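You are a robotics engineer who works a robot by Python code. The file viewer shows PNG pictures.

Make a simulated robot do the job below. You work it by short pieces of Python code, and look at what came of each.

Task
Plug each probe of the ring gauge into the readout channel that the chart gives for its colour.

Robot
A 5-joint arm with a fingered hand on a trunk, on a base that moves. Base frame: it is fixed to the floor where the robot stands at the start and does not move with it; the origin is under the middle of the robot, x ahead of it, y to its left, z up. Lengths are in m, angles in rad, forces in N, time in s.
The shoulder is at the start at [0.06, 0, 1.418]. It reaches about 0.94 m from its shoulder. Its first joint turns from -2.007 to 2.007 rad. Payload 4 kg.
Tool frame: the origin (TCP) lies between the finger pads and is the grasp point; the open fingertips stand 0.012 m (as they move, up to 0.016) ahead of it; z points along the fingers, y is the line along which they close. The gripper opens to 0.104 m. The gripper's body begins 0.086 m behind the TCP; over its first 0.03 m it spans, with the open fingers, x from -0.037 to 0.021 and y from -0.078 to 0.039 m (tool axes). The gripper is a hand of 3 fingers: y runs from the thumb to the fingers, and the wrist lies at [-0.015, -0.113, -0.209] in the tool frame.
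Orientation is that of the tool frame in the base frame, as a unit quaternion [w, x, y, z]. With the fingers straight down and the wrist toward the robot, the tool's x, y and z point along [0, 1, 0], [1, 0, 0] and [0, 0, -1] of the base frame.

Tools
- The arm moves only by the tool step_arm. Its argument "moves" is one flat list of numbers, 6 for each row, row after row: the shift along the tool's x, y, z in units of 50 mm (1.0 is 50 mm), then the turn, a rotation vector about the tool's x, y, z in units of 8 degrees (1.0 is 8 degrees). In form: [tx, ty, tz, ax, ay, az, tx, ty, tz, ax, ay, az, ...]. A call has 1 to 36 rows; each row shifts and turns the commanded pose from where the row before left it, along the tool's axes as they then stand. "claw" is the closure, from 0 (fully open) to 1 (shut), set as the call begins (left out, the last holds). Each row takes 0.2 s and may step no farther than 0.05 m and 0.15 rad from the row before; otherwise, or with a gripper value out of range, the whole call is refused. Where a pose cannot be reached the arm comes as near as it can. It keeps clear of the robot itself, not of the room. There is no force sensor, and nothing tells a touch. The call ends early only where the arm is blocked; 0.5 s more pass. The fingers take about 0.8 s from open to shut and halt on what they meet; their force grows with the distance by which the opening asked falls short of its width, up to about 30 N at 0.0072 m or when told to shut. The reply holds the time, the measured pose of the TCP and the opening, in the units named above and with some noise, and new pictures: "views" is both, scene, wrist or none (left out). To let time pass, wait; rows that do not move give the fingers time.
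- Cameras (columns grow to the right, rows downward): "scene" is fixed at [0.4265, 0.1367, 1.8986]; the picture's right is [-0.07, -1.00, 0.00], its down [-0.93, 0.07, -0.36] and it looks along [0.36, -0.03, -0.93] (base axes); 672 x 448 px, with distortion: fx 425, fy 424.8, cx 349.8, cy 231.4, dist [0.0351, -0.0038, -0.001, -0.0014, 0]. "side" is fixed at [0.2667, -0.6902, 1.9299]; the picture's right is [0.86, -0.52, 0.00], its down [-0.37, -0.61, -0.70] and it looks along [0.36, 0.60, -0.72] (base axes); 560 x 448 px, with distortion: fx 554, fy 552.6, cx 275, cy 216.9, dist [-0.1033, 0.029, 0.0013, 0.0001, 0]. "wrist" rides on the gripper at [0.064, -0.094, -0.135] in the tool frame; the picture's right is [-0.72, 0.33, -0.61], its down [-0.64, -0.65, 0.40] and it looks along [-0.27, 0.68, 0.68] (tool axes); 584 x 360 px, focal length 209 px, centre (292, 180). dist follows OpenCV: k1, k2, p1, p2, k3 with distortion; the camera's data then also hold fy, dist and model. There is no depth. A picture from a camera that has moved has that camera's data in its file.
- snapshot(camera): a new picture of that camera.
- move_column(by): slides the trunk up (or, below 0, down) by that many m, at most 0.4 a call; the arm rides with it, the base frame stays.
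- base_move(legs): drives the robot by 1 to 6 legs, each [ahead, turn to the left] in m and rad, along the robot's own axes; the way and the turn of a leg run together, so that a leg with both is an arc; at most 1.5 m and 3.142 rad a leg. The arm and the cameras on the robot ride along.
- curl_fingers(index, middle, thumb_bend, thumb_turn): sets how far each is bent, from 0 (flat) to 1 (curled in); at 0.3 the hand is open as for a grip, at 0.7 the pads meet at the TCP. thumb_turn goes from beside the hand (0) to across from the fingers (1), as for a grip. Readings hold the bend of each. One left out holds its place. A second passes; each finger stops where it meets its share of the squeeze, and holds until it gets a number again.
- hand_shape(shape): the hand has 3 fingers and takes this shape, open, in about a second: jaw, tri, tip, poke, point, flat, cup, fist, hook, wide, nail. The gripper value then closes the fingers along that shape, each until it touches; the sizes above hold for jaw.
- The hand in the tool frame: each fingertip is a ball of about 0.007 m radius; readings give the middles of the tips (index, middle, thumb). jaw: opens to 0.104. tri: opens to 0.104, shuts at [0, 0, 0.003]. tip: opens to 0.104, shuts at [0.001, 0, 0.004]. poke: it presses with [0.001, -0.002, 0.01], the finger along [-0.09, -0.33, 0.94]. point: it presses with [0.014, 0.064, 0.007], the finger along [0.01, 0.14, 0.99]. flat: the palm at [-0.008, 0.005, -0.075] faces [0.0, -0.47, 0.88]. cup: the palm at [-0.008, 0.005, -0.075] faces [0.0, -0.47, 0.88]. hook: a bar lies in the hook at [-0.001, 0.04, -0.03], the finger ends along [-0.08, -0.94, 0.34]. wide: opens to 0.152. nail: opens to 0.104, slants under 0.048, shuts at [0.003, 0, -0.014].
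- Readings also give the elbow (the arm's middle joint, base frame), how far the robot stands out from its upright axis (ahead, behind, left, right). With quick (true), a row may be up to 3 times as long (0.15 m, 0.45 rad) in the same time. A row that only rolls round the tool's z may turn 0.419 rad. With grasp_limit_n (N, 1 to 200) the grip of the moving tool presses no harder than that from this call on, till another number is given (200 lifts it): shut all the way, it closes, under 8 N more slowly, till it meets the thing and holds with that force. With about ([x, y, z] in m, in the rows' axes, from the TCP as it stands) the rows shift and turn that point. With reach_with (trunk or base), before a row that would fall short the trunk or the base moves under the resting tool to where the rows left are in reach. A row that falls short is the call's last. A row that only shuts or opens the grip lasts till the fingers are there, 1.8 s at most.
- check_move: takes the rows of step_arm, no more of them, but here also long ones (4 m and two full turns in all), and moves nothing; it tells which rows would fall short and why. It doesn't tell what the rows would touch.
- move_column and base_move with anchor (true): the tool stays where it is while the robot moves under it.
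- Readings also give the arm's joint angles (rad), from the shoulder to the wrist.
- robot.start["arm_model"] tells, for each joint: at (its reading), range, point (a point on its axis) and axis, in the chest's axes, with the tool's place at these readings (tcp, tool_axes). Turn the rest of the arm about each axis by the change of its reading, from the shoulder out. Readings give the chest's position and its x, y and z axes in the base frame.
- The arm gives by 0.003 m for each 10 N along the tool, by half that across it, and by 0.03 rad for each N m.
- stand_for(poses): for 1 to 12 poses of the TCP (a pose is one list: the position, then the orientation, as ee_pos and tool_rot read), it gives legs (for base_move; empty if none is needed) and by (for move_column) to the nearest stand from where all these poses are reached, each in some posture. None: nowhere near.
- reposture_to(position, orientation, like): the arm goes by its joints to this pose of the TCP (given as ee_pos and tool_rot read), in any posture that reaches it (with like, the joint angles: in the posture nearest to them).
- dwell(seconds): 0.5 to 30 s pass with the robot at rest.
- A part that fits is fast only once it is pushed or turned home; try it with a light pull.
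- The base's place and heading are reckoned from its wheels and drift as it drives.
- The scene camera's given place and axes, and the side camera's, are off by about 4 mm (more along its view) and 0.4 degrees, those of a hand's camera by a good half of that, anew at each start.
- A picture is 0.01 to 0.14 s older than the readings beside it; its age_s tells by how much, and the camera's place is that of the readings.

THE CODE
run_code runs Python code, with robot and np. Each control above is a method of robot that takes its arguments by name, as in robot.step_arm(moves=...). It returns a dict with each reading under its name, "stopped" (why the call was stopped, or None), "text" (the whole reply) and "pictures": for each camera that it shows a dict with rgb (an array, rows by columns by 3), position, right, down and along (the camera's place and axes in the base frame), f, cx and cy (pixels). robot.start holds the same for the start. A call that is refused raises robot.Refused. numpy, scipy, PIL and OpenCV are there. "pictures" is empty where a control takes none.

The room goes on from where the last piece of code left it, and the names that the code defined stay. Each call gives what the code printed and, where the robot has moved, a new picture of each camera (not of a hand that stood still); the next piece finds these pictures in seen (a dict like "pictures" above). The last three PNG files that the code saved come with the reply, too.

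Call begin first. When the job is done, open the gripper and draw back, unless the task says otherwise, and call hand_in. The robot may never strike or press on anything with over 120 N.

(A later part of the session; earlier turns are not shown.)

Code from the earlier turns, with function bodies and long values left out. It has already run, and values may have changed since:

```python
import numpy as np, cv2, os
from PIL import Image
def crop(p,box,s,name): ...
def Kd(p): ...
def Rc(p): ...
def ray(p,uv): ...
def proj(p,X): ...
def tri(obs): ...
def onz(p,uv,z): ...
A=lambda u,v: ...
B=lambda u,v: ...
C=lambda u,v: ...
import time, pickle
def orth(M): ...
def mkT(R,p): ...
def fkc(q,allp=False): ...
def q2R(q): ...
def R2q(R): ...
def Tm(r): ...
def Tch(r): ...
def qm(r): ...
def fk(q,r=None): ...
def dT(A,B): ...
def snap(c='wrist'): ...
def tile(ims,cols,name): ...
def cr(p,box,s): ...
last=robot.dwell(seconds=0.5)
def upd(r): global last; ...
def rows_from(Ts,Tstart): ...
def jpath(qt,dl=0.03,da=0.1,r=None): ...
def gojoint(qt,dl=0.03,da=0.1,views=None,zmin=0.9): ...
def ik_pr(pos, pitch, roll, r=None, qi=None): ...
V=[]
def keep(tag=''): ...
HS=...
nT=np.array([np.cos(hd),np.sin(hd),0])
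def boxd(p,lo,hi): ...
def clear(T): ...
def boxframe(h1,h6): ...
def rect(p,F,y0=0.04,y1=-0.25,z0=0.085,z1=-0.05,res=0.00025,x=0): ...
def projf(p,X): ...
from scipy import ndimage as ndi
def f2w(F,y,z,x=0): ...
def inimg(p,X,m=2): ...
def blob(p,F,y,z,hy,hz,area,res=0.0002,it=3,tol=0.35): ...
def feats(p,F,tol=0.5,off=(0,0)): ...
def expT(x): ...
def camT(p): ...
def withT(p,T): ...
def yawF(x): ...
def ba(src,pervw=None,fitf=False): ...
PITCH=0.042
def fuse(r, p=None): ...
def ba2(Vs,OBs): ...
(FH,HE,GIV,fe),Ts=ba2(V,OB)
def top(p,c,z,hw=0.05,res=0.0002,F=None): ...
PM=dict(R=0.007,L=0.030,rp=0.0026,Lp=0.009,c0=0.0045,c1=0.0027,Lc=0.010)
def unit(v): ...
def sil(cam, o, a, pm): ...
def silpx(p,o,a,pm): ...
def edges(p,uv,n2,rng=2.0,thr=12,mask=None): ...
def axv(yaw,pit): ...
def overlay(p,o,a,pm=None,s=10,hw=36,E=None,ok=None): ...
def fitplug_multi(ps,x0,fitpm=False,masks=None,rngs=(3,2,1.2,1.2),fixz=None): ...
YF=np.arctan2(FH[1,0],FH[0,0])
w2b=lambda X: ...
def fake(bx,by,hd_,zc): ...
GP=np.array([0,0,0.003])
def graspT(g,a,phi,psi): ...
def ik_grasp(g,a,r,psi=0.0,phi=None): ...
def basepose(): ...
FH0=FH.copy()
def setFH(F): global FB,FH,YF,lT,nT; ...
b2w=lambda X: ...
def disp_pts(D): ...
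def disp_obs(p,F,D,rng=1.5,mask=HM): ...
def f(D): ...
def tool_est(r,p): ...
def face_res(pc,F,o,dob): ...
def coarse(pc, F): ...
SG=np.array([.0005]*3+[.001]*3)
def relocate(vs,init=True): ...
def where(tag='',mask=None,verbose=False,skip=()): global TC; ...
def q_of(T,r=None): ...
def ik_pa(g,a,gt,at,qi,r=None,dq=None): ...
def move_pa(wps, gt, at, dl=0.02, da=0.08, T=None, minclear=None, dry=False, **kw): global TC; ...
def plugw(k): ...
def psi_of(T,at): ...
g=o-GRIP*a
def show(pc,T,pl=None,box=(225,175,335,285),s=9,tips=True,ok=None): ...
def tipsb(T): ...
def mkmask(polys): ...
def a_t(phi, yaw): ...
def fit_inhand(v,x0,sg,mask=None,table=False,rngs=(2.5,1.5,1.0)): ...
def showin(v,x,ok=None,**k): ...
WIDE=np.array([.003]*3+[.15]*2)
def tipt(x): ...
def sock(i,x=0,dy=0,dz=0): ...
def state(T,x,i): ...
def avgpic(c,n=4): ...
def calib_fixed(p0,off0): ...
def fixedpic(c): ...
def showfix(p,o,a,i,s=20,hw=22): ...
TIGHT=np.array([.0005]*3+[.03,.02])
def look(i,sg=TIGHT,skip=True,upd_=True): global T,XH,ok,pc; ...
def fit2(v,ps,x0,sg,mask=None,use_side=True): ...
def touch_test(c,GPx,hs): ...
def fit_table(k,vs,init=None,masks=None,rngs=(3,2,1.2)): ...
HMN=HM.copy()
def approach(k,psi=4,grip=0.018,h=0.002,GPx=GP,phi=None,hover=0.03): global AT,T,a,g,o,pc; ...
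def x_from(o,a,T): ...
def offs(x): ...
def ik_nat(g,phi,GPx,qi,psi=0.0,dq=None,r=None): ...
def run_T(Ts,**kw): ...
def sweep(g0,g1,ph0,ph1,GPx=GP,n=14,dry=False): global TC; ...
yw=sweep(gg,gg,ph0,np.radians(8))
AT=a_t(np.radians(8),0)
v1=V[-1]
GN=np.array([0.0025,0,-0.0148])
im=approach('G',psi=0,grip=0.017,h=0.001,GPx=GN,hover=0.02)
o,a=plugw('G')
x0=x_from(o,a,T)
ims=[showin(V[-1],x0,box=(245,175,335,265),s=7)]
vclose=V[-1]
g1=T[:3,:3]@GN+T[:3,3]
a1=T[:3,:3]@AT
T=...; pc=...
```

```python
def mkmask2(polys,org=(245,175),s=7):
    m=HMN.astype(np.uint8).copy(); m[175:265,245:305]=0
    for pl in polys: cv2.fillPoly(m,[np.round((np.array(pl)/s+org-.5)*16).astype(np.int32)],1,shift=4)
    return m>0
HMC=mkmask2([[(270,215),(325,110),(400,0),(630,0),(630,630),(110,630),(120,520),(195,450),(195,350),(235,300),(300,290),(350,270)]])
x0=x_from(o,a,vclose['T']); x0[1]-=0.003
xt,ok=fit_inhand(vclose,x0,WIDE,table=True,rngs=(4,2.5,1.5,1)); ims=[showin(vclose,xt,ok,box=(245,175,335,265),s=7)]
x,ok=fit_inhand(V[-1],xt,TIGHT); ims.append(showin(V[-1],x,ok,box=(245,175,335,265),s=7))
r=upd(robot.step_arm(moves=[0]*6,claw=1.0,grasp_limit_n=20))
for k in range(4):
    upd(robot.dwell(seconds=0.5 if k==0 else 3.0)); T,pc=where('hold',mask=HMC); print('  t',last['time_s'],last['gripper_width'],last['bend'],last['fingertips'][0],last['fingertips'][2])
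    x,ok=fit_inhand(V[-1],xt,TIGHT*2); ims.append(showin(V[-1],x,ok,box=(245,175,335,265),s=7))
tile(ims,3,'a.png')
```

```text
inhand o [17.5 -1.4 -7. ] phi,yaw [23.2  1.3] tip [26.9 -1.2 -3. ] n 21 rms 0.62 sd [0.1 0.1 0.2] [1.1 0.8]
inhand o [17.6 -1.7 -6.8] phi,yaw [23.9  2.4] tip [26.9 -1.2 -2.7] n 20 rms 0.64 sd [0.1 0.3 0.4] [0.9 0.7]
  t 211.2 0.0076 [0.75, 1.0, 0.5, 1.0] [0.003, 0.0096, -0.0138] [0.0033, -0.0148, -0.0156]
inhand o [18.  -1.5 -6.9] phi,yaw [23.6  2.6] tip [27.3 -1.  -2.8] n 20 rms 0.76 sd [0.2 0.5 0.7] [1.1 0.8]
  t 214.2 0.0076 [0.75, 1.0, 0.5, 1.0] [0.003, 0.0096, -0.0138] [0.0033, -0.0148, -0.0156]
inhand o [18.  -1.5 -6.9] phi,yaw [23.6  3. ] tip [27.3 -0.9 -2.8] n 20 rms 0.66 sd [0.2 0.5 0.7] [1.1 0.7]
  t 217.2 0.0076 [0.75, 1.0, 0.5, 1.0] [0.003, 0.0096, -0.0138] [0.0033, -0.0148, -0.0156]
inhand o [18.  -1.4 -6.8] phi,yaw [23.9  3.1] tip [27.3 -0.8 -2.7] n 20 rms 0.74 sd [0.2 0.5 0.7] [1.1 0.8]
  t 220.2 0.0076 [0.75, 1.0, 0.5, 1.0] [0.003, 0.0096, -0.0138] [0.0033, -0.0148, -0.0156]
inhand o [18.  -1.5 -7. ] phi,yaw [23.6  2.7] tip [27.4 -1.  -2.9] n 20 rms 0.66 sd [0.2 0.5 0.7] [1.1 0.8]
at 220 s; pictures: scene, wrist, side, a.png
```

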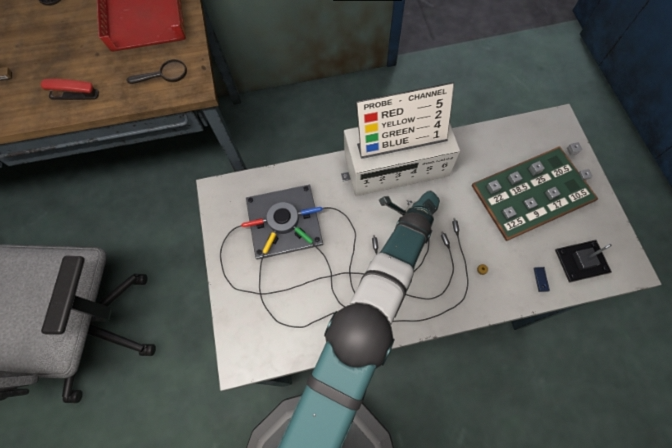

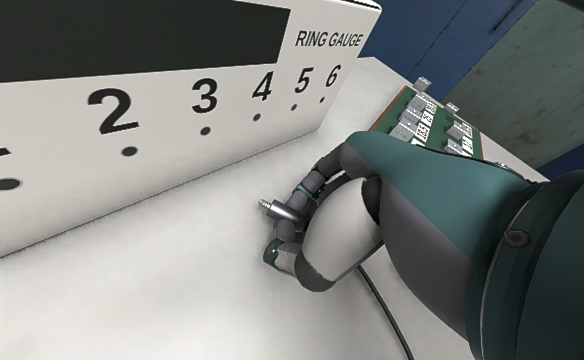

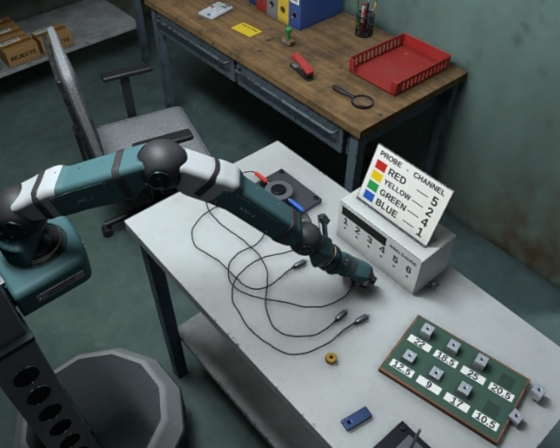

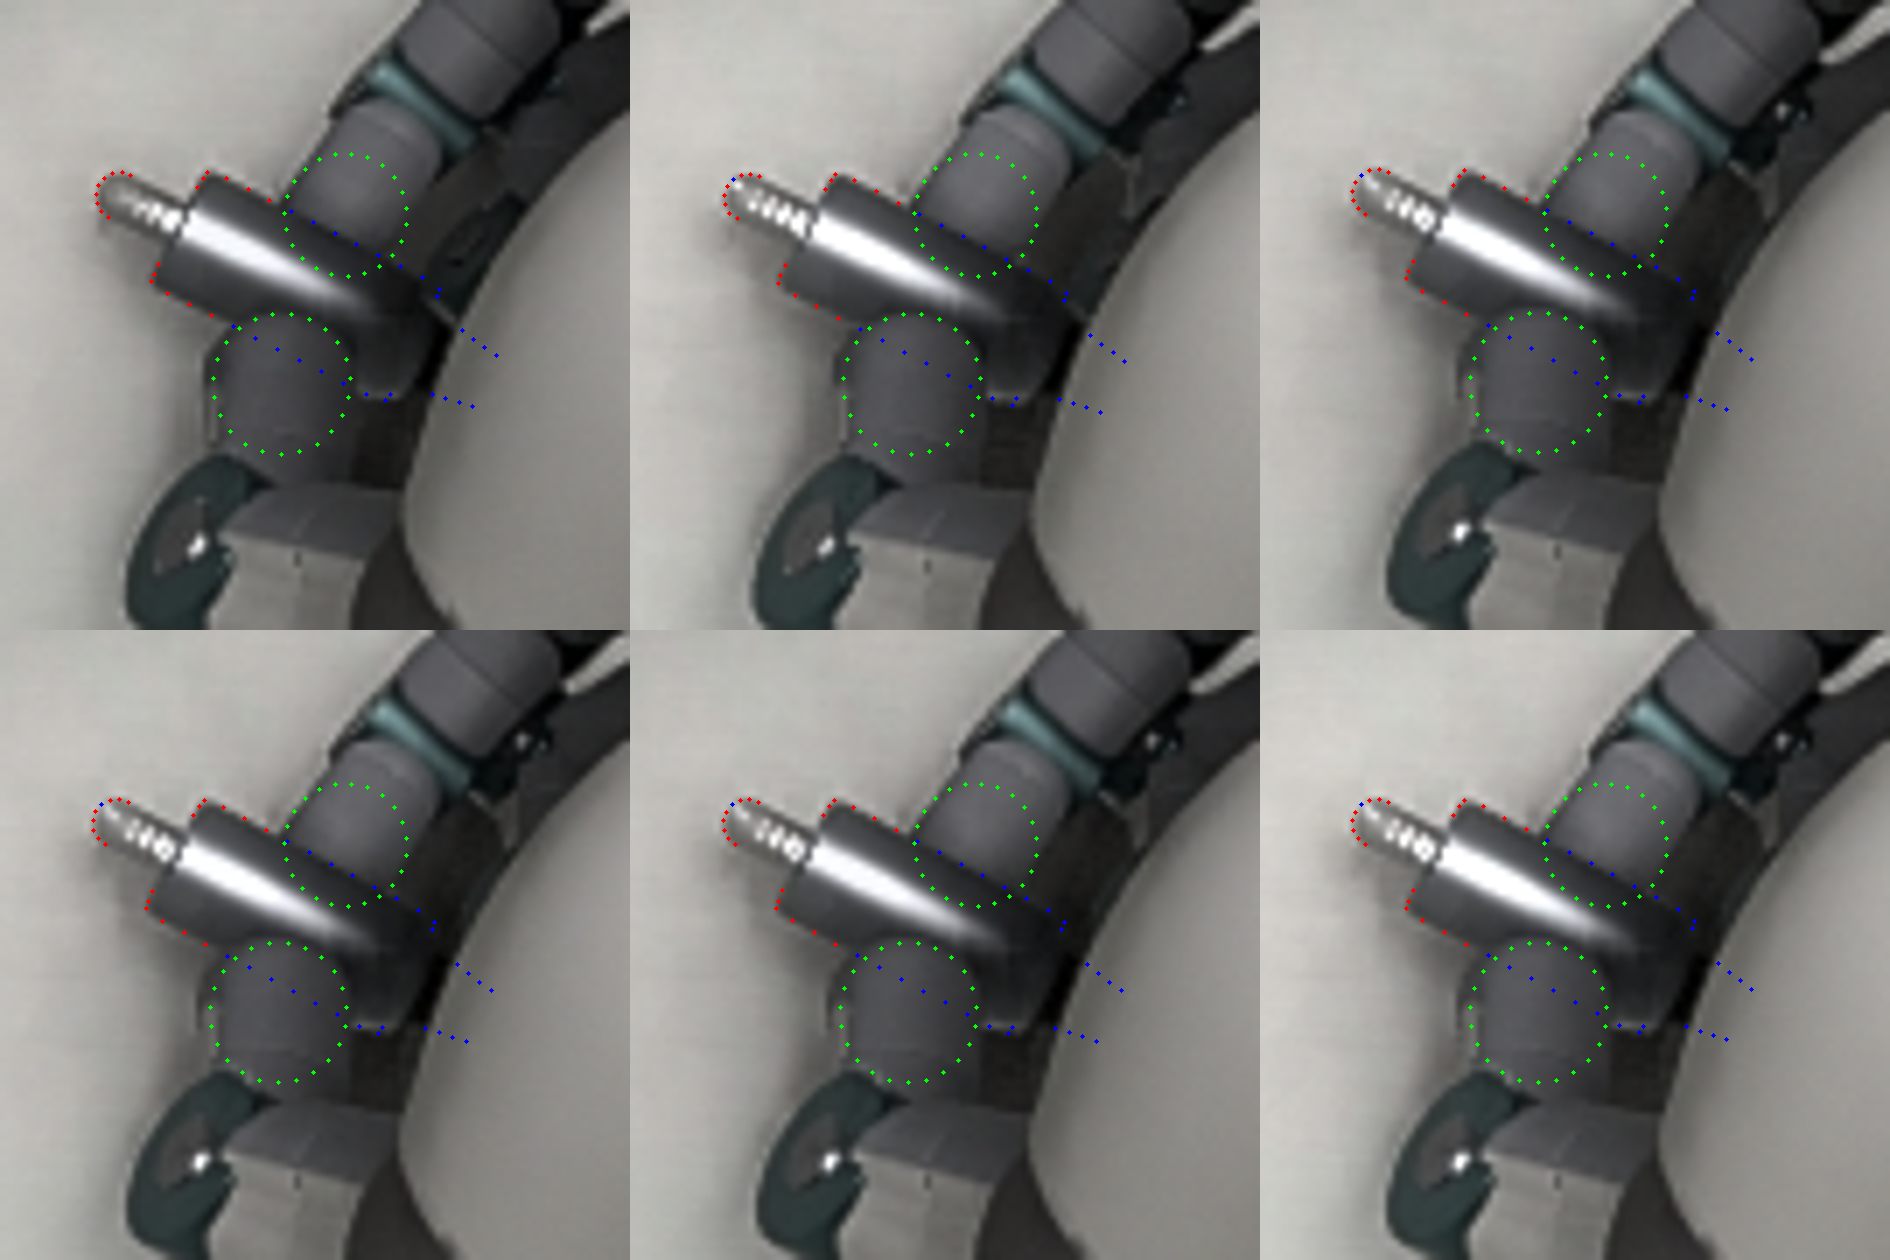

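```python
XH=np.array([0.018,-0.0015,-0.0069,np.radians(23.4),np.radians(2.8)])
HS_TIP=HS.copy()
HS_NAIL=np.array([[0.003,0.012,-0.014,0.008],[0.003,-0.015,-0.016,0.009],[0.003,0.03,-0.02,0.01],[0.003,0.045,-0.04,0.012],[0.005,-0.04,-0.022,0.011],[-0.012,0.025,-0.032,0.011],[-0.005,0.015,-0.075,0.03],[0.003,-0.04,-0.06,0.022],[-0.01,-0.025,-0.105,0.036],[-0.015,-0.06,-0.14,0.04],[-0.015,-0.113,-0.209,0.06],[0.064,-0.094,-0.135,0.028]])
HS=HS_NAIL
tp=T[:3,:3]@tipt(XH)+T[:3,3]; ac=T[:3,:3]@a_t(*XH[3:])
wps=[(tp+[0,0,0.02],ac),(sock(4,-0.04,0.0,0.0),nT),(sock(4,-0.02),nT)]
move_pa(wps+[(sock(4,0.011),nT)],tipt(XH),a_t(*XH[3:]),dry=True)
r=move_pa(wps,tipt(XH),a_t(*XH[3:]),dl=0.01,da=0.06,minclear=(0.015,0.03,-0.002)); upd(robot.dwell(seconds=0.6))
T,pc=where('front',mask=HMC,verbose=True); print(last['gripper_width'],last['fingertips'])
x,ok=fit_inhand(V[-1],XH,TIGHT); state(T,x,4)
ps=fixedpic('side')
tile([showin(V[-1],x,ok,box=(210,150,330,270),s=7),showfix(ps,T[:3,:3]@x[:3]+T[:3,3],T[:3,:3]@a_t(*x[3:]),4,s=14,hw=30)],2,'a.png')
```

```text
rows 13 clear [0.007 0.036 0.005] q [0.667  1.3497 0.5382 0.8034 1.0814]
where n 4 21 rms 0.98 corr [ 0.0007 -0.0004 -0.0013 -0.0001 -0.0023  0.0021]
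0.0075 [[0.003, 0.0096, -0.0138], [-0.0089, -0.0014, -0.0589], [0.0033, -0.0148, -0.0156]]
inhand o [18.  -1.5 -6.9] phi,yaw [23.6  2.8] tip [27.3 -0.9 -2.8] n 20 rms 0.67 sd [0.1 0.3 0.4] [0.9 0.6]
tip rel socket mm [-20.82   0.8   -0.16] yaw,pitch deg [ 0.3 -0.2] psi 21.1
at 224 s; pictures: scene, wrist, side, a.png
```

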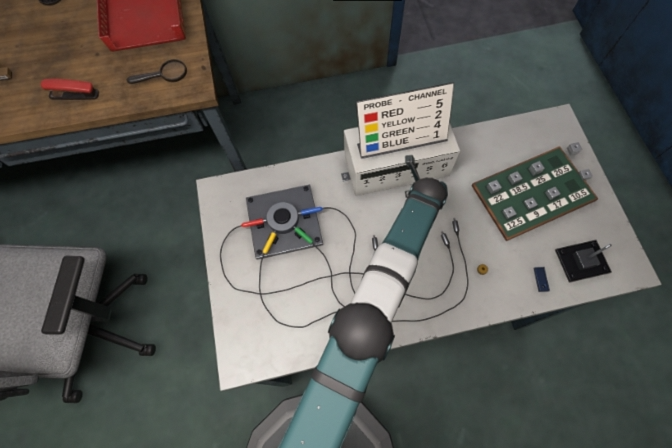

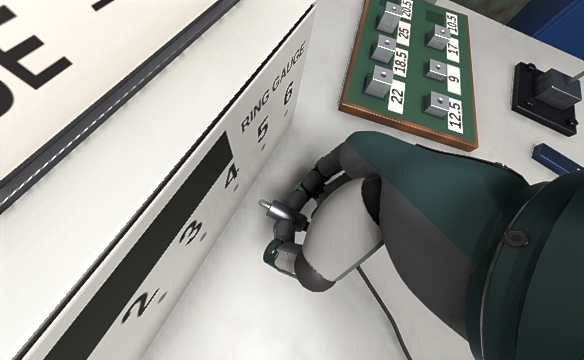

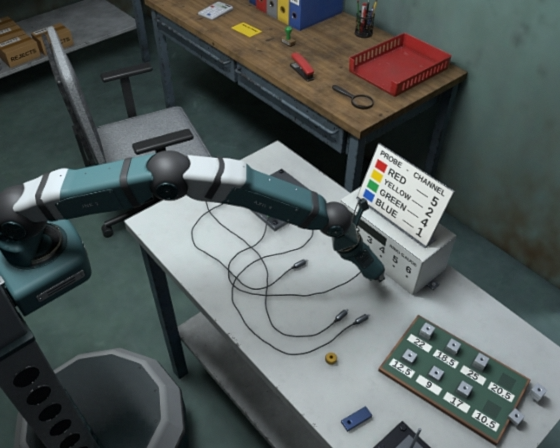

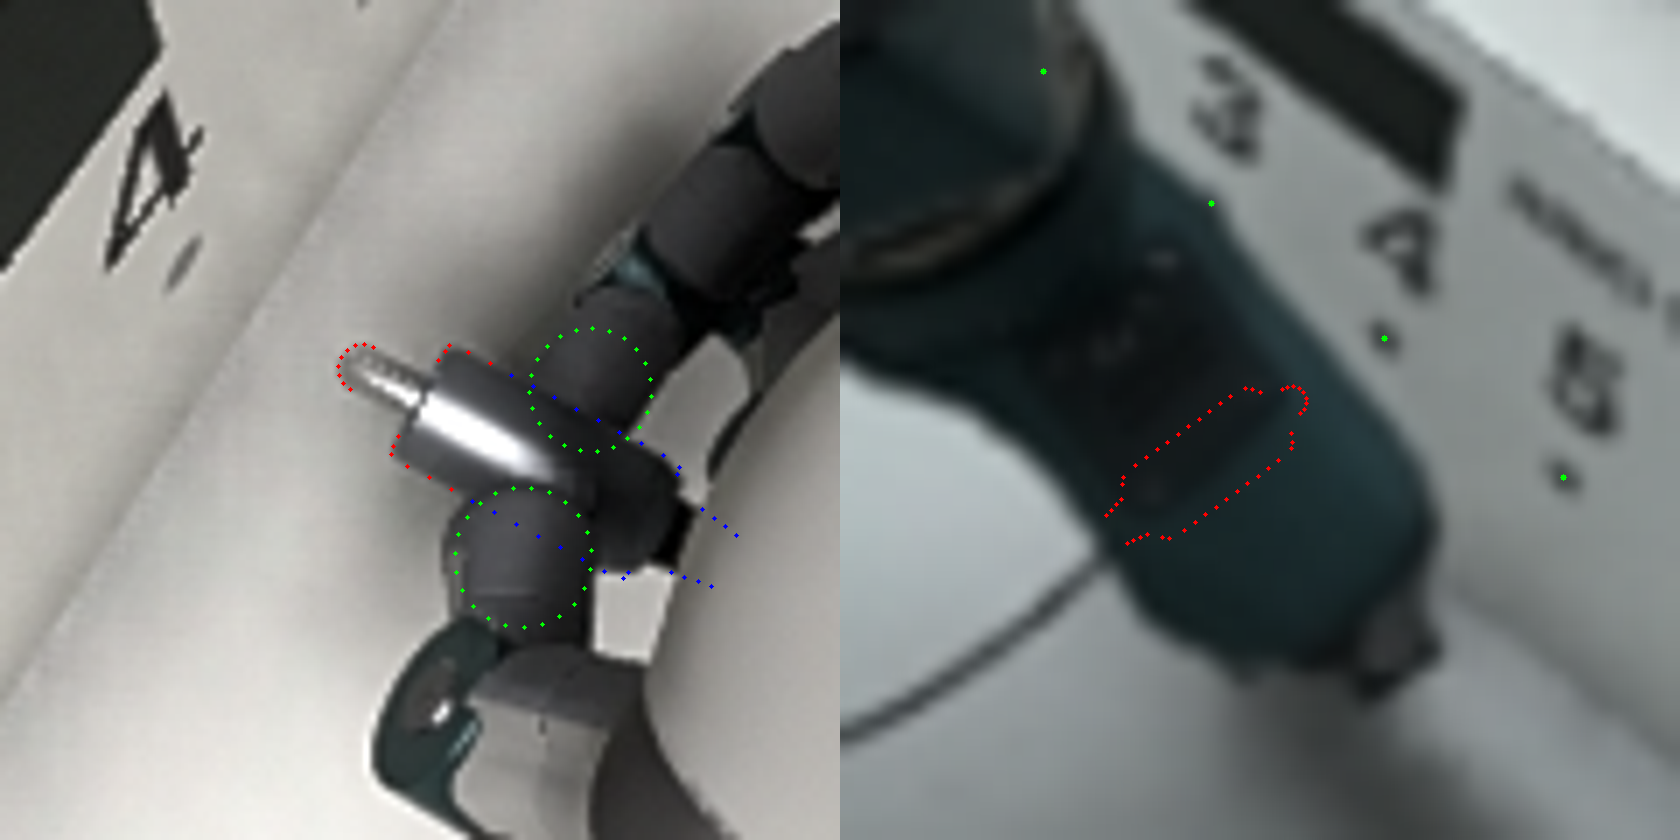

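```python
RES=0.00025; TY0,TY1,TZ0,TZ1=0.024,-0.234,0.076,-0.012
stack=[]
for i in (0,1,2,3,4,8,9,10,11,12):
    pc_=V[i]['pc']; im,ys,zs=rect(pc_,FH0,TY0,TY1,TZ0,TZ1,RES); g_=im.astype(np.float32).mean(2)
    Y_,Z_=np.meshgrid(ys,zs); uv=projf(pc_,np.c_[np.zeros(Y_.size),Y_.ravel(),Z_.ravel()]@FH0[:3,:3].T+FH0[:3,3]); val=((uv[:,0]>2)&(uv[:,0]<581)&(uv[:,1]>2)&(uv[:,1]<357)).reshape(Y_.shape)
    w=(val&~ndi.binary_dilation(g_<0.75*np.percentile(g_[val],80),iterations=10)).astype(np.float32)
    bg=cv2.GaussianBlur(g_*w,(0,0),50)/(cv2.GaussianBlur(w,(0,0),50)+1e-6)
    stack.append(np.where(val,1-g_/bg,np.nan))
TEX=np.nanmedian(stack,0); TEXB=np.clip((TEX-0.40)*8+0.5,0,1).astype(np.float32); TEXB[:8]=0
TEXB=cv2.GaussianBlur(TEXB,(0,0),0.8)
def render_face(pc,F,roi,ss=5,sig=0.5):
    K,_=Kd(pc); R_=Rc(pc).T; t=R_@(f2w(F,TY0,TZ0)-np.array(pc['position']))
    Hm=K@np.c_[R_@(-F[:3,1]*RES),R_@(-F[:3,2]*RES),t]
    S_=np.array([[ss,0,(0.5-roi[0])*ss-0.5],[0,ss,(0.5-roi[1])*ss-0.5],[0,0,1]]); w,h=roi[2]-roi[0],roi[3]-roi[1]
    big=cv2.warpPerspective(TEXB,S_@Hm,(w*ss,h*ss),flags=cv2.INTER_LINEAR)
    sm=cv2.resize(cv2.GaussianBlur(big,(0,0),sig*ss*0.7),(w,h),interpolation=cv2.INTER_AREA)
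    return sm,Hm
def dense(p,T0_,mask,extra=None,prior=SG,x0=None,verbose=True):
    x=np.zeros(6) if x0 is None else x0.copy(); roi=(0,0,400,360); G_=p['rgb'].astype(np.float32).mean(2)[:360,:400]
    for blur in (1.2,1.2,0.0,0.0,0.0):
        pc=withT(p,T0_@expT(x)@HE); sm,Hm=render_face(pc,FH,roi)
        U,Vv=np.meshgrid(np.arange(400),np.arange(360)); q=np.linalg.inv(Hm)@np.array([U.ravel(),Vv.ravel(),np.ones(U.size)]); front=(q[2]>0).reshape(U.shape); tu=(q[0]/q[2]).reshape(U.shape); tv=(q[1]/q[2]).reshape(U.shape)
        ins=front&(tu>0)&(tu<TEXB.shape[1])&(tv>4)&(tv<TEXB.shape[0]+60)&~mask[:,:400]
        if extra is not None: ins&=~extra[:,:400]
        ins=ndi.binary_erosion(ins,iterations=1); ins[:2]=0;ins[-2:]=0;ins[:,:2]=0
        w=(ins&~ndi.binary_dilation(sm>0.05,iterations=2)).astype(np.float32)
        bg=cv2.GaussianBlur(G_*w,(0,0),10)/(cv2.GaussianBlur(w,(0,0),10)+1e-9)
        D=np.where(ins,1-G_/np.maximum(bg,20),sm*0.8).astype(np.float32); bl=(lambda A_:cv2.GaussianBlur(A_,(0,0),blur)) if blur else (lambda A_:A_)
        sel=ins&ndi.binary_dilation((sm>0.05)&(sm<0.95),iterations=2); 
        if sel.sum()<50: break
        D=bl(D)[sel]; M=bl(sm)[sel]; J=[]
        for k in range(6):
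            e=np.zeros(6); e[k]=1e-4 if k<3 else 5e-4
            J.append((bl(render_face(withT(p,T0_@expT(x+e)@HE),FH,roi)[0])[sel]-bl(render_face(withT(p,T0_@expT(x-e)@HE),FH,roi)[0])[sel])/(2*e[k]))
        kc=(D@M)/(M@M); J=np.array(J).T*kc; res=D-kc*M; lap=cv2.Laplacian(bl(sm),cv2.CV_32F)[sel]
        Jf=np.c_[J,M,lap,M*(1-M)]; sg=0.2; wt=1/np.sqrt(1+(res/0.15)**2)/sg
        A_=np.r_[Jf*wt[:,None],np.c_[np.diag(1/prior),np.zeros((6,3))]]; b_=np.r_[res*wt,-x/prior]
        d=np.linalg.lstsq(A_,b_,rcond=None)[0]; x=x+d[:6]
    if verbose: print('dense n',sel.sum(),'rms',np.std(res-Jf@d).round(3),'corr',x)
    return T0_@expT(x)
def where2(tag='',mask=None,verbose=False,extra=None):
    global TC
    p=keep(tag); T=dense(p,tool_est(last,p),HMC if mask is None else mask,extra=extra,verbose=verbose)
    V[-1]['T']=T; V[-1]['pc']=withT(p,T@HE); V[-1]['FH']=FH.copy(); TC=T; return T,V[-1]['pc']
t0=time.time()
for v in (V[-1],V[-2]):
    Td=dense(v['p'],tool_est(v['r'],v['p']),HMC); print('diff to blob fit, box axes mm',FH[:3,:3].T@((Td@np.r_[tipt(XH),1])[:3]-(v['T']@np.r_[tipt(XH),1])[:3])*1000)
print(time.time()-t0)
Td=dense(V[-1]['p'],tool_est(V[-1]['r'],V[-1]['p']),HMC); state(Td,XH,4)
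sm,_=render_face(withT(V[-1]['p'],Td@HE),FH,(0,0,400,360))
o_=V[-1]['p']['rgb'][:,:400].astype(float); tile([cr(o_.astype(np.uint8),(0,0,400,360),2),cr(np.clip(o_/(1-0.78*sm[...,None]),0,255).astype(np.uint8),(0,0,400,360),2)],2,'a.png')
Image.fromarray((255-255*TEXB).astype(np.uint8)).save('b.png')
```

```text
code43:9: RuntimeWarning: invalid value encountered in divide
  stack.append(np.where(val,1-g_/bg,np.nan))
dense n 6231 rms 0.077 corr [ 0.0007 -0.0004 -0.0013 -0.0006 -0.0027  0.002 ]
diff to blob fit, box axes mm [ 0.0048 -0.0273  0.0509]
dense n 7991 rms 0.083 corr [ 0.0007 -0.0003 -0.0007  0.0012 -0.0014  0.0014]
diff to blob fit, box axes mm [-0.0749 -0.0422  0.0439]
12.249715805053711
dense n 6231 rms 0.077 corr [ 0.0007 -0.0004 -0.0013 -0.0006 -0.0027  0.002 ]
tip rel socket mm [-20.79   0.81  -0.07] yaw,pitch deg [0.3 0. ] psi 21.1
at 224 s; pictures: a.png, b.png
```

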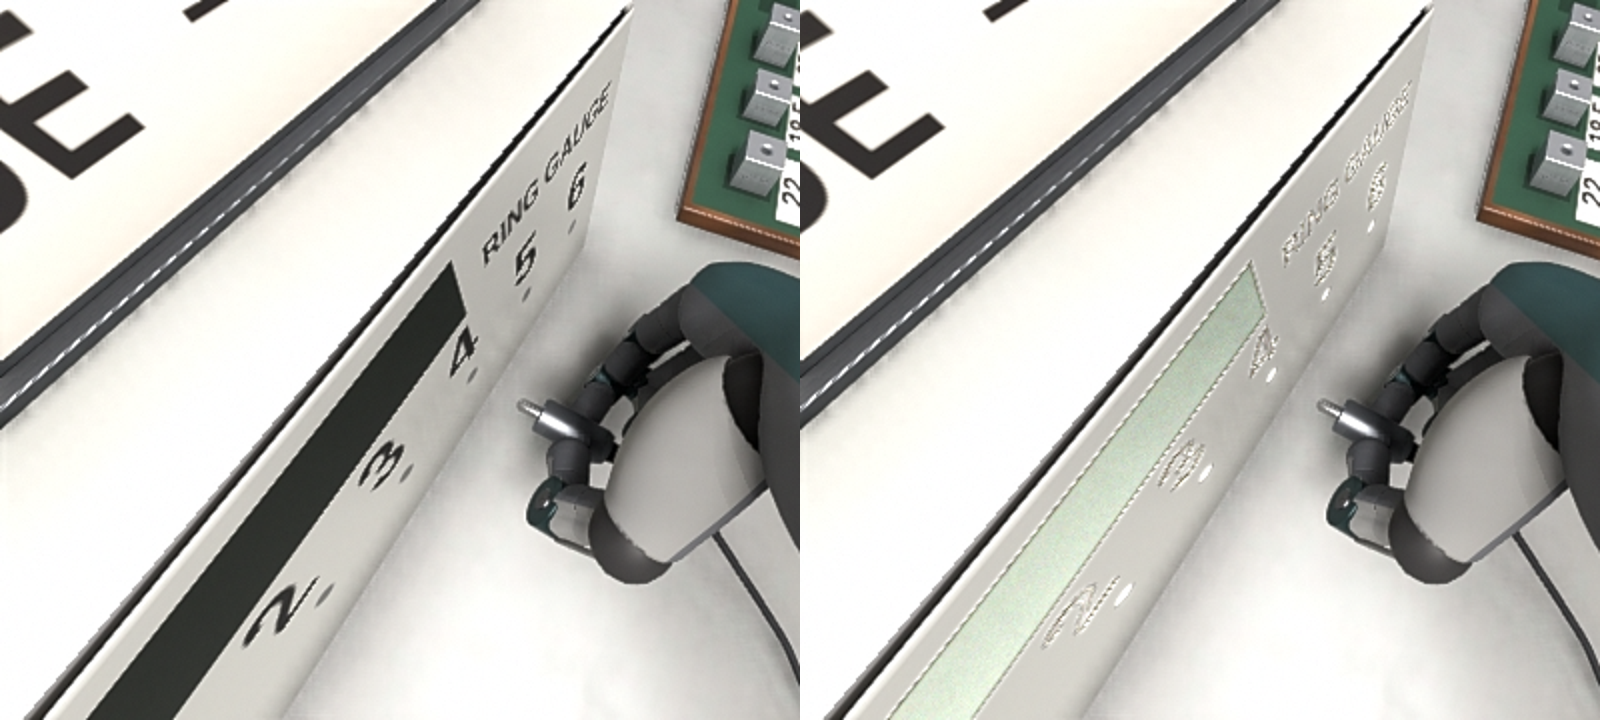

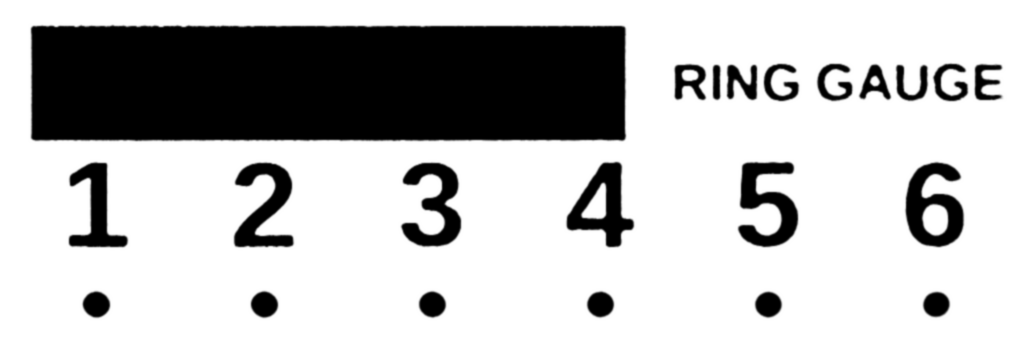

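```python
def plugmask(x):
    pt=withT(V[-1]['p'],HE); uv=silpx(pt,x[:3],a_t(*x[3:]),PM)[0]; m=np.zeros((360,584),np.uint8); cv2.fillConvexPoly(m,cv2.convexHull(np.round(uv).astype(np.int32)),1); return ndi.binary_dilation(m,iterations=3)
def look(i,sg=TIGHT,fit=True,extra=None):
    global T,pc,XN
    upd(robot.dwell(seconds=0.5)); ex=plugmask(XH); ex=ex if extra is None else ex|extra
    T,pc=where2('ins',extra=ex); ok=None; XN=XH
    if fit: XN,ok=fit_inhand(V[-1],XH,sg,mask=HMC)
    t=state(T,XN,i); print('   t',last['time_s'],'width',last['gripper_width'],last['fingertips'][0],last['fingertips'][2])
    im=showin(V[-1],XN,ok,box=(235,165,325,255),s=7,tips=False)
    for u in projf(pc,np.array([sock(i,0,0.0033*np.cos(t_),0.0033*np.sin(t_)) for t_ in np.linspace(0,6.28,16)])): cv2.circle(im,tuple(np.round((u-(235,165)+.5)*7-.5).astype(int)),1,(0,200,0),-1)
    return t,im
def align(i,x=-0.003,n=4,tol=0.00045,**k):
    ims=[]
    for _ in range(n):
        move_pa([(sock(i,x),nT)],tipt(XH),a_t(*XH[3:]),dl=0.005,minclear=(0.005,0.02,-0.002))
        t,im=look(i,**k); ims.append(im); t=w2b(T[:3,:3]@tipt(XH)+T[:3,3])-[0,-PITCH*(i-1),0]
        if np.hypot(t[1],t[2])<tol: break
    return ims
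TC=Td
ims=align(4); tile(ims,2,'a.png')
```

```text
inhand o [18.  -1.5 -6.9] phi,yaw [23.9  2.6] tip [27.3 -1.  -2.7] n 16 rms 0.84 sd [0.1 0.3 0.4] [0.9 0.6]
tip rel socket mm [-3.65  0.57  0.25] yaw,pitch deg [ 0.2 -0.5] psi 22.0
   t 225.9 width 0.0075 [0.003, 0.0096, -0.0138] [0.0033, -0.0148, -0.0156]
inhand o [17.8 -1.4 -6.8] phi,yaw [25.2  3.4] tip [27.  -0.8 -2.5] n 16 rms 0.83 sd [0.1 0.3 0.4] [1.  0.7]
tip rel socket mm [-2.56 -1.33 -0.73] yaw,pitch deg [-0.1 -2.1] psi 22.0
   t 227.0 width 0.0075 [0.003, 0.0096, -0.0138] [0.0033, -0.0148, -0.0156]
inhand o [17.8 -1.4 -6.8] phi,yaw [25.8  3.3] tip [26.9 -0.8 -2.3] n 17 rms 0.94 sd [0.1 0.3 0.4] [1.  0.7]
tip rel socket mm [-3.24  0.2   0.02] yaw,pitch deg [ 0.6 -2.3] psi 21.4
   t 227.9 width 0.0075 [0.0025, 0.0101, -0.0139] [0.0033, -0.0148, -0.0156]
inhand o [17.8 -1.4 -6.8] phi,yaw [25.6  3.3] tip [27.  -0.8 -2.4] n 16 rms 0.99 sd [0.1 0.3 0.4] [1.1 0.7]
tip rel socket mm [-3.31  0.5  -0.2 ] yaw,pitch deg [ 0.2 -2. ] psi 21.5
   t 229.1 width 0.0075 [0.003, 0.0092, -0.0142] [0.0033, -0.0148, -0.0156]
at 229 s; pictures: scene, wrist, side, a.png
```

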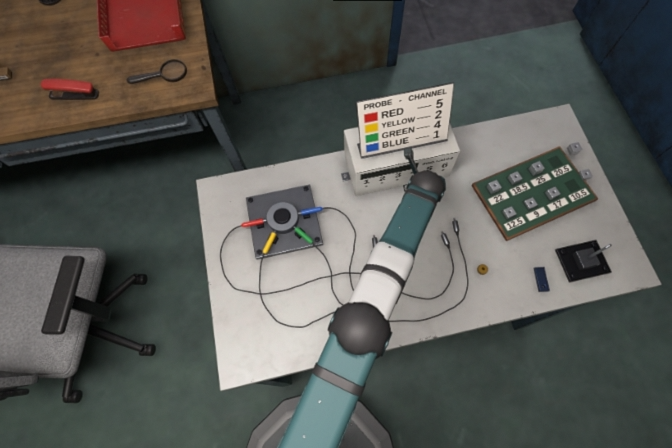

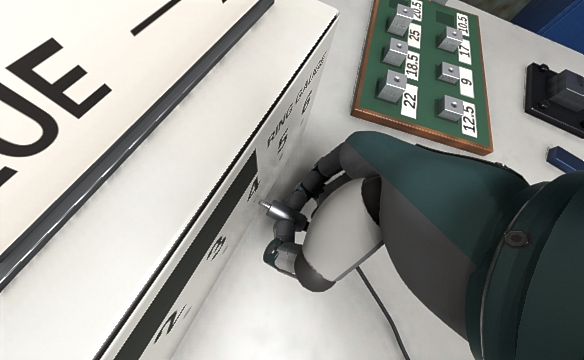

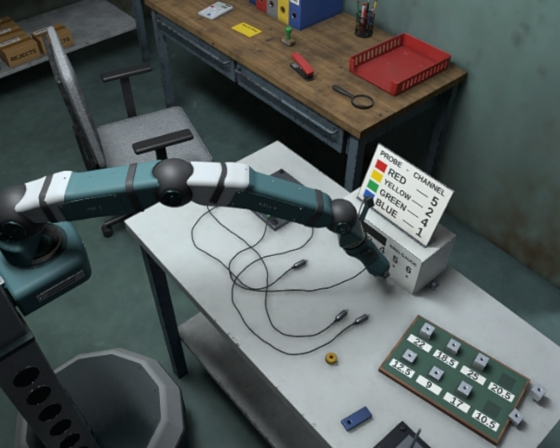

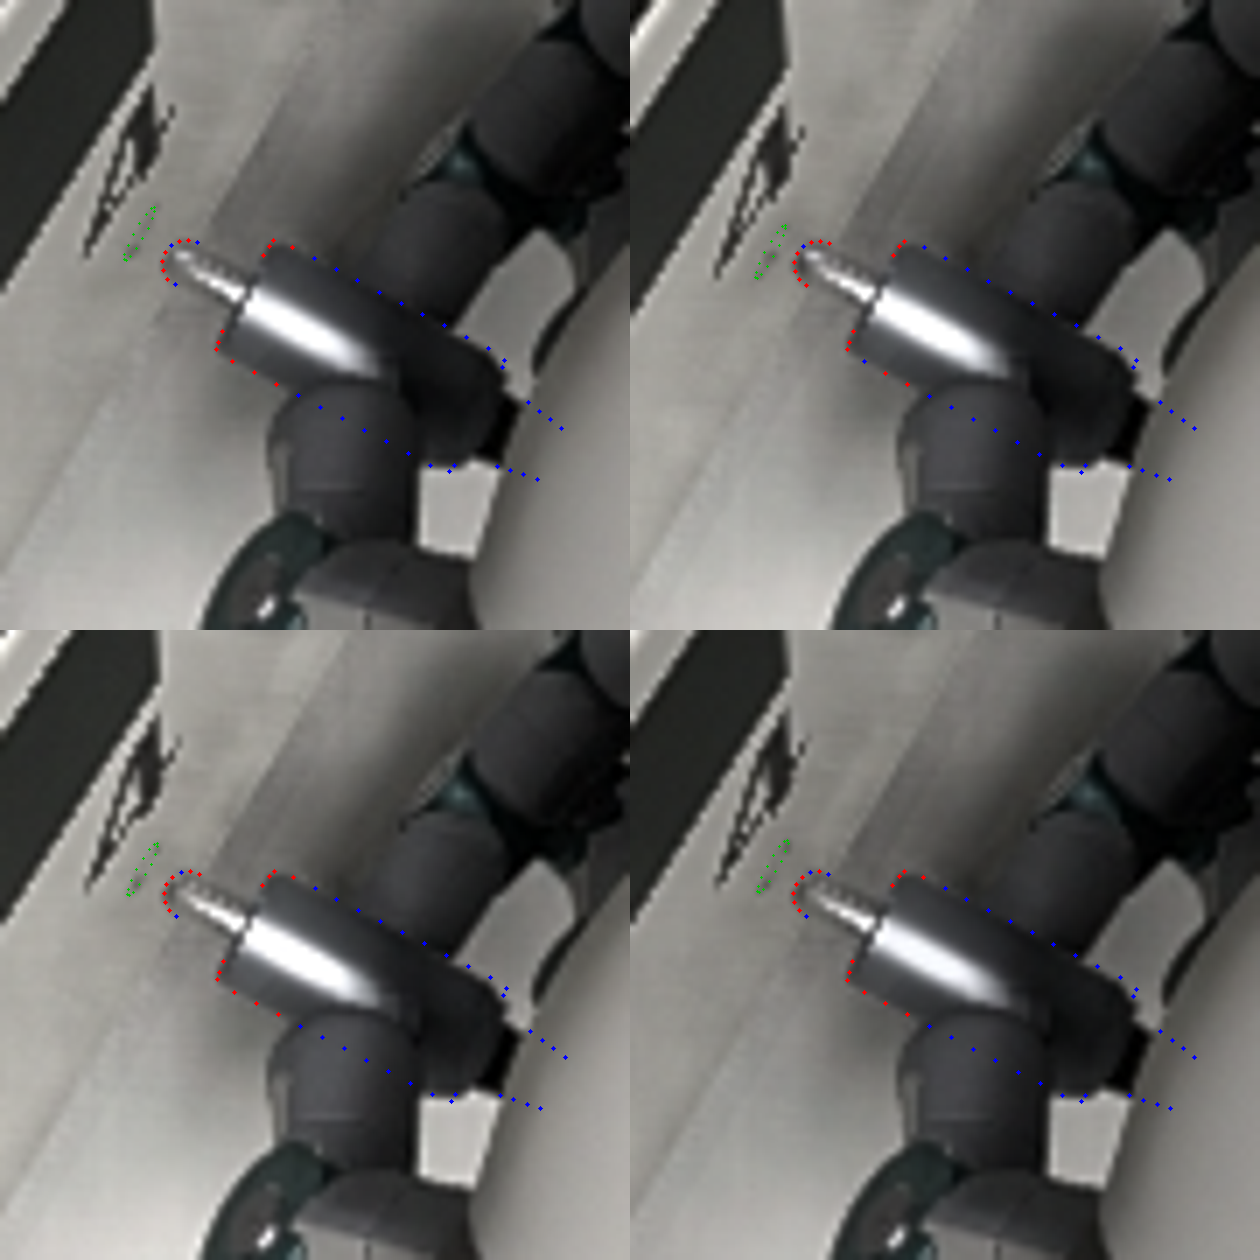

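```python
def push(i,x,dy=0,dz=0,dl=0.002,**k):
    move_pa([(sock(i,x,dy,dz),nT)],tipt(XH),a_t(*XH[3:]),dl=dl,minclear=(0.0,0.02,-0.002)); Tw=TC.copy()
    t,im=look(i,**k); print('   miss mm (box axes)',(FH[:3,:3].T@((T@np.r_[tipt(XH),1])[:3]-(Tw@np.r_[tipt(XH),1])[:3])*1000).round(2),'rot',np.degrees(dT(Tw,T)[3:]).round(2)); return im
im=push(4,0.004,fit=False); Image.fromarray(cv2.resize(im,None,fx=1.5,fy=1.5)).save('a.png')
```

```text
tip rel socket mm [ 3.75 -0.99  0.07] yaw,pitch deg [-0.   0.1] psi 21.8
   t 230.9 width 0.0065 [0.0042, 0.0091, -0.014] [0.0031, -0.013, -0.0152]
   miss mm (box axes) [-0.25 -0.99  0.07] rot [-0.04  0.07  0.01]
at 231 s; pictures: scene, wrist, side, a.png
```

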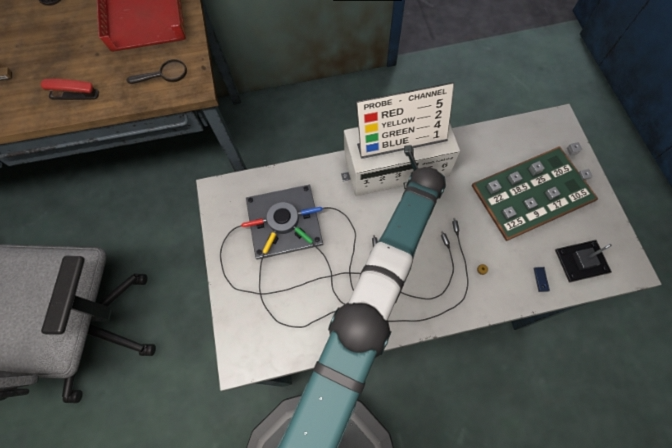

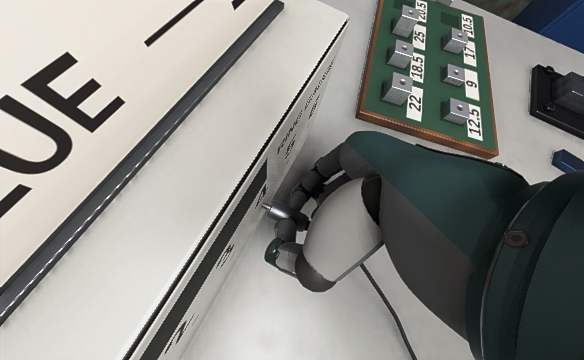

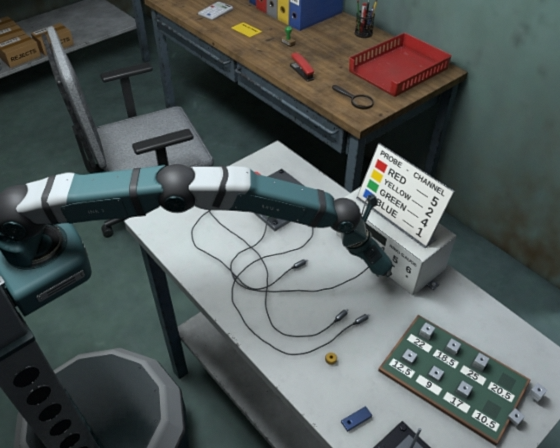

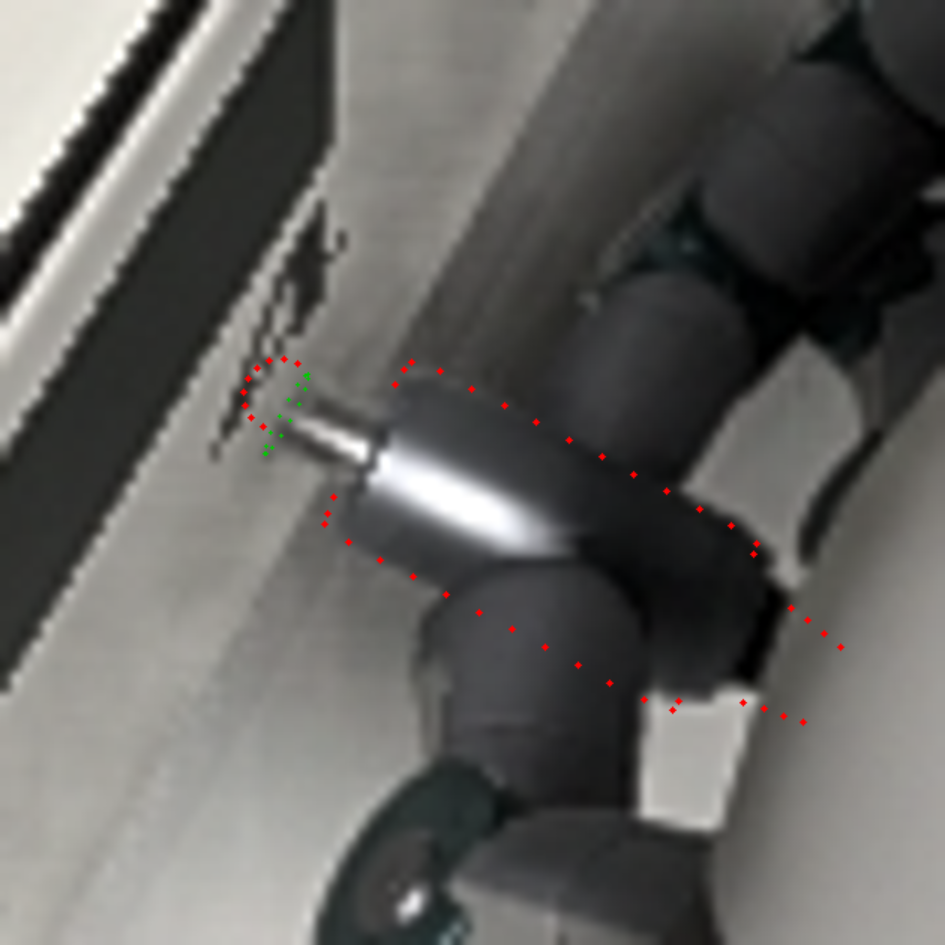

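```python
im1=push(4,0.0075,fit=False); im2=push(4,0.0105,fit=False); tile([im1,im2],2,'a.png')
```

```text
tip rel socket mm [ 5.73 -0.68 -0.59] yaw,pitch deg [-0.1 -0.2] psi 22.2
   t 232.3 width 0.0066 [0.0034, 0.0091, -0.0142] [0.0029, -0.0123, -0.0156]
   miss mm (box axes) [-1.77 -0.68 -0.59] rot [ 0.15 -0.16  0.22]
tip rel socket mm [ 8.91 -0.    0.19] yaw,pitch deg [ 0.  -0.2] psi 22.3
   t 233.7 width 0.0068 [0.0034, 0.0091, -0.0142] [0.0019, -0.0135, -0.0156]
   miss mm (box axes) [-1.59 -0.    0.19] rot [ 0.13 -0.21  0.1 ]
at 234 s; pictures: scene, wrist, side, a.png
```

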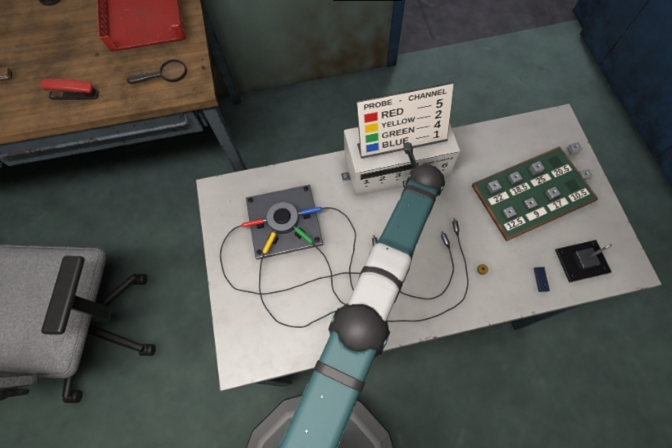

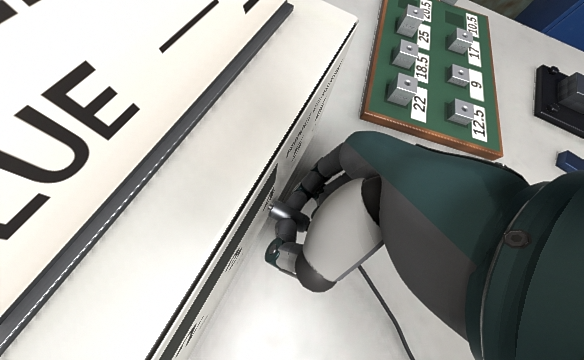

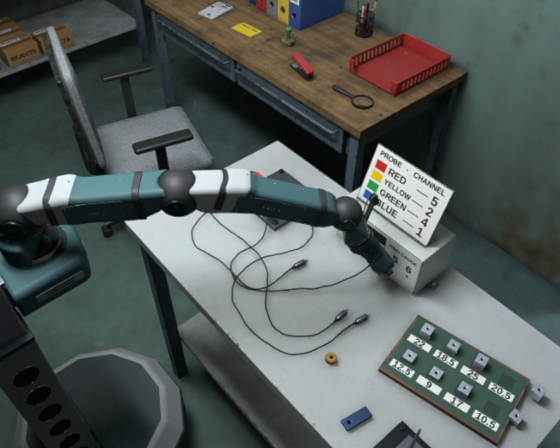

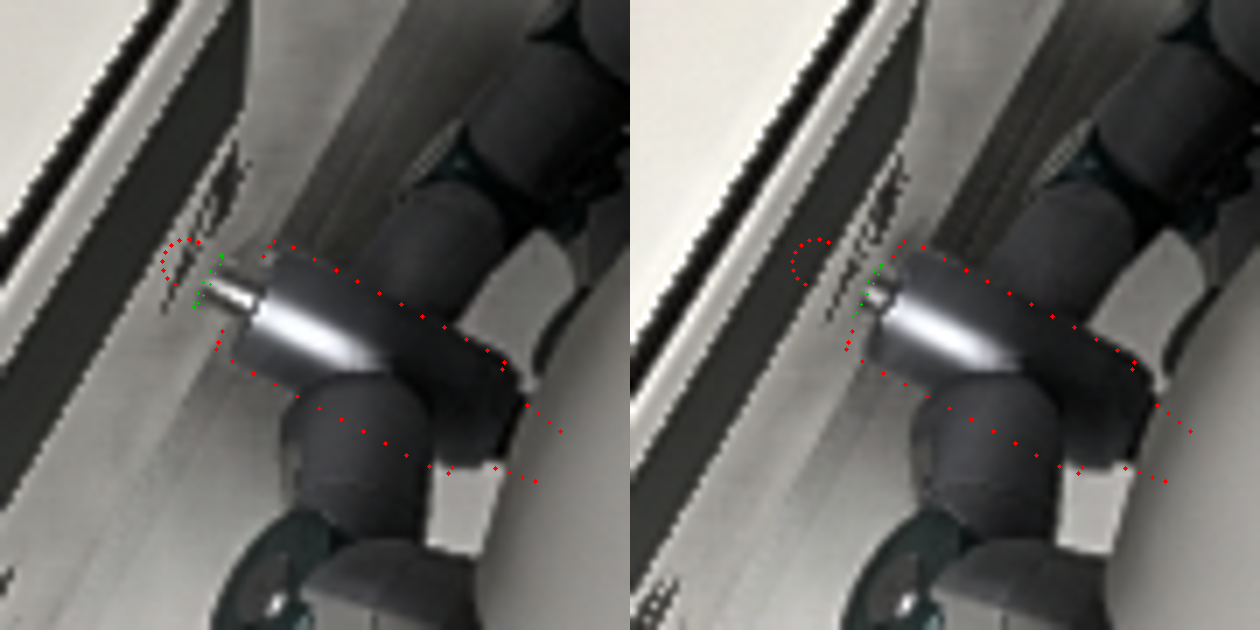

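```python
im1=push(4,0.013,fit=False); im2=push(4,0.0155,fit=False); tile([im1,im2],2,'a.png')
```

```text
tip rel socket mm [12.78 -0.31  0.69] yaw,pitch deg [-0.3  0.3] psi 22.1
   t 235.3 width 0.0071 [0.0039, 0.0088, -0.0147] [0.0019, -0.0135, -0.0156]
   miss mm (box axes) [-0.22 -0.31  0.69] rot [-0.19  0.39  0.04]
tip rel socket mm [15.17 -0.25  0.33] yaw,pitch deg [-0. -0.] psi 22.3
   t 236.5 width 0.007 [0.0027, 0.0095, -0.0134] [0.0012, -0.0132, -0.0158]
   miss mm (box axes) [-0.33 -0.25  0.33] rot [-0.01 -0.02  0.03]
at 237 s; pictures: scene, wrist, side, a.png
```

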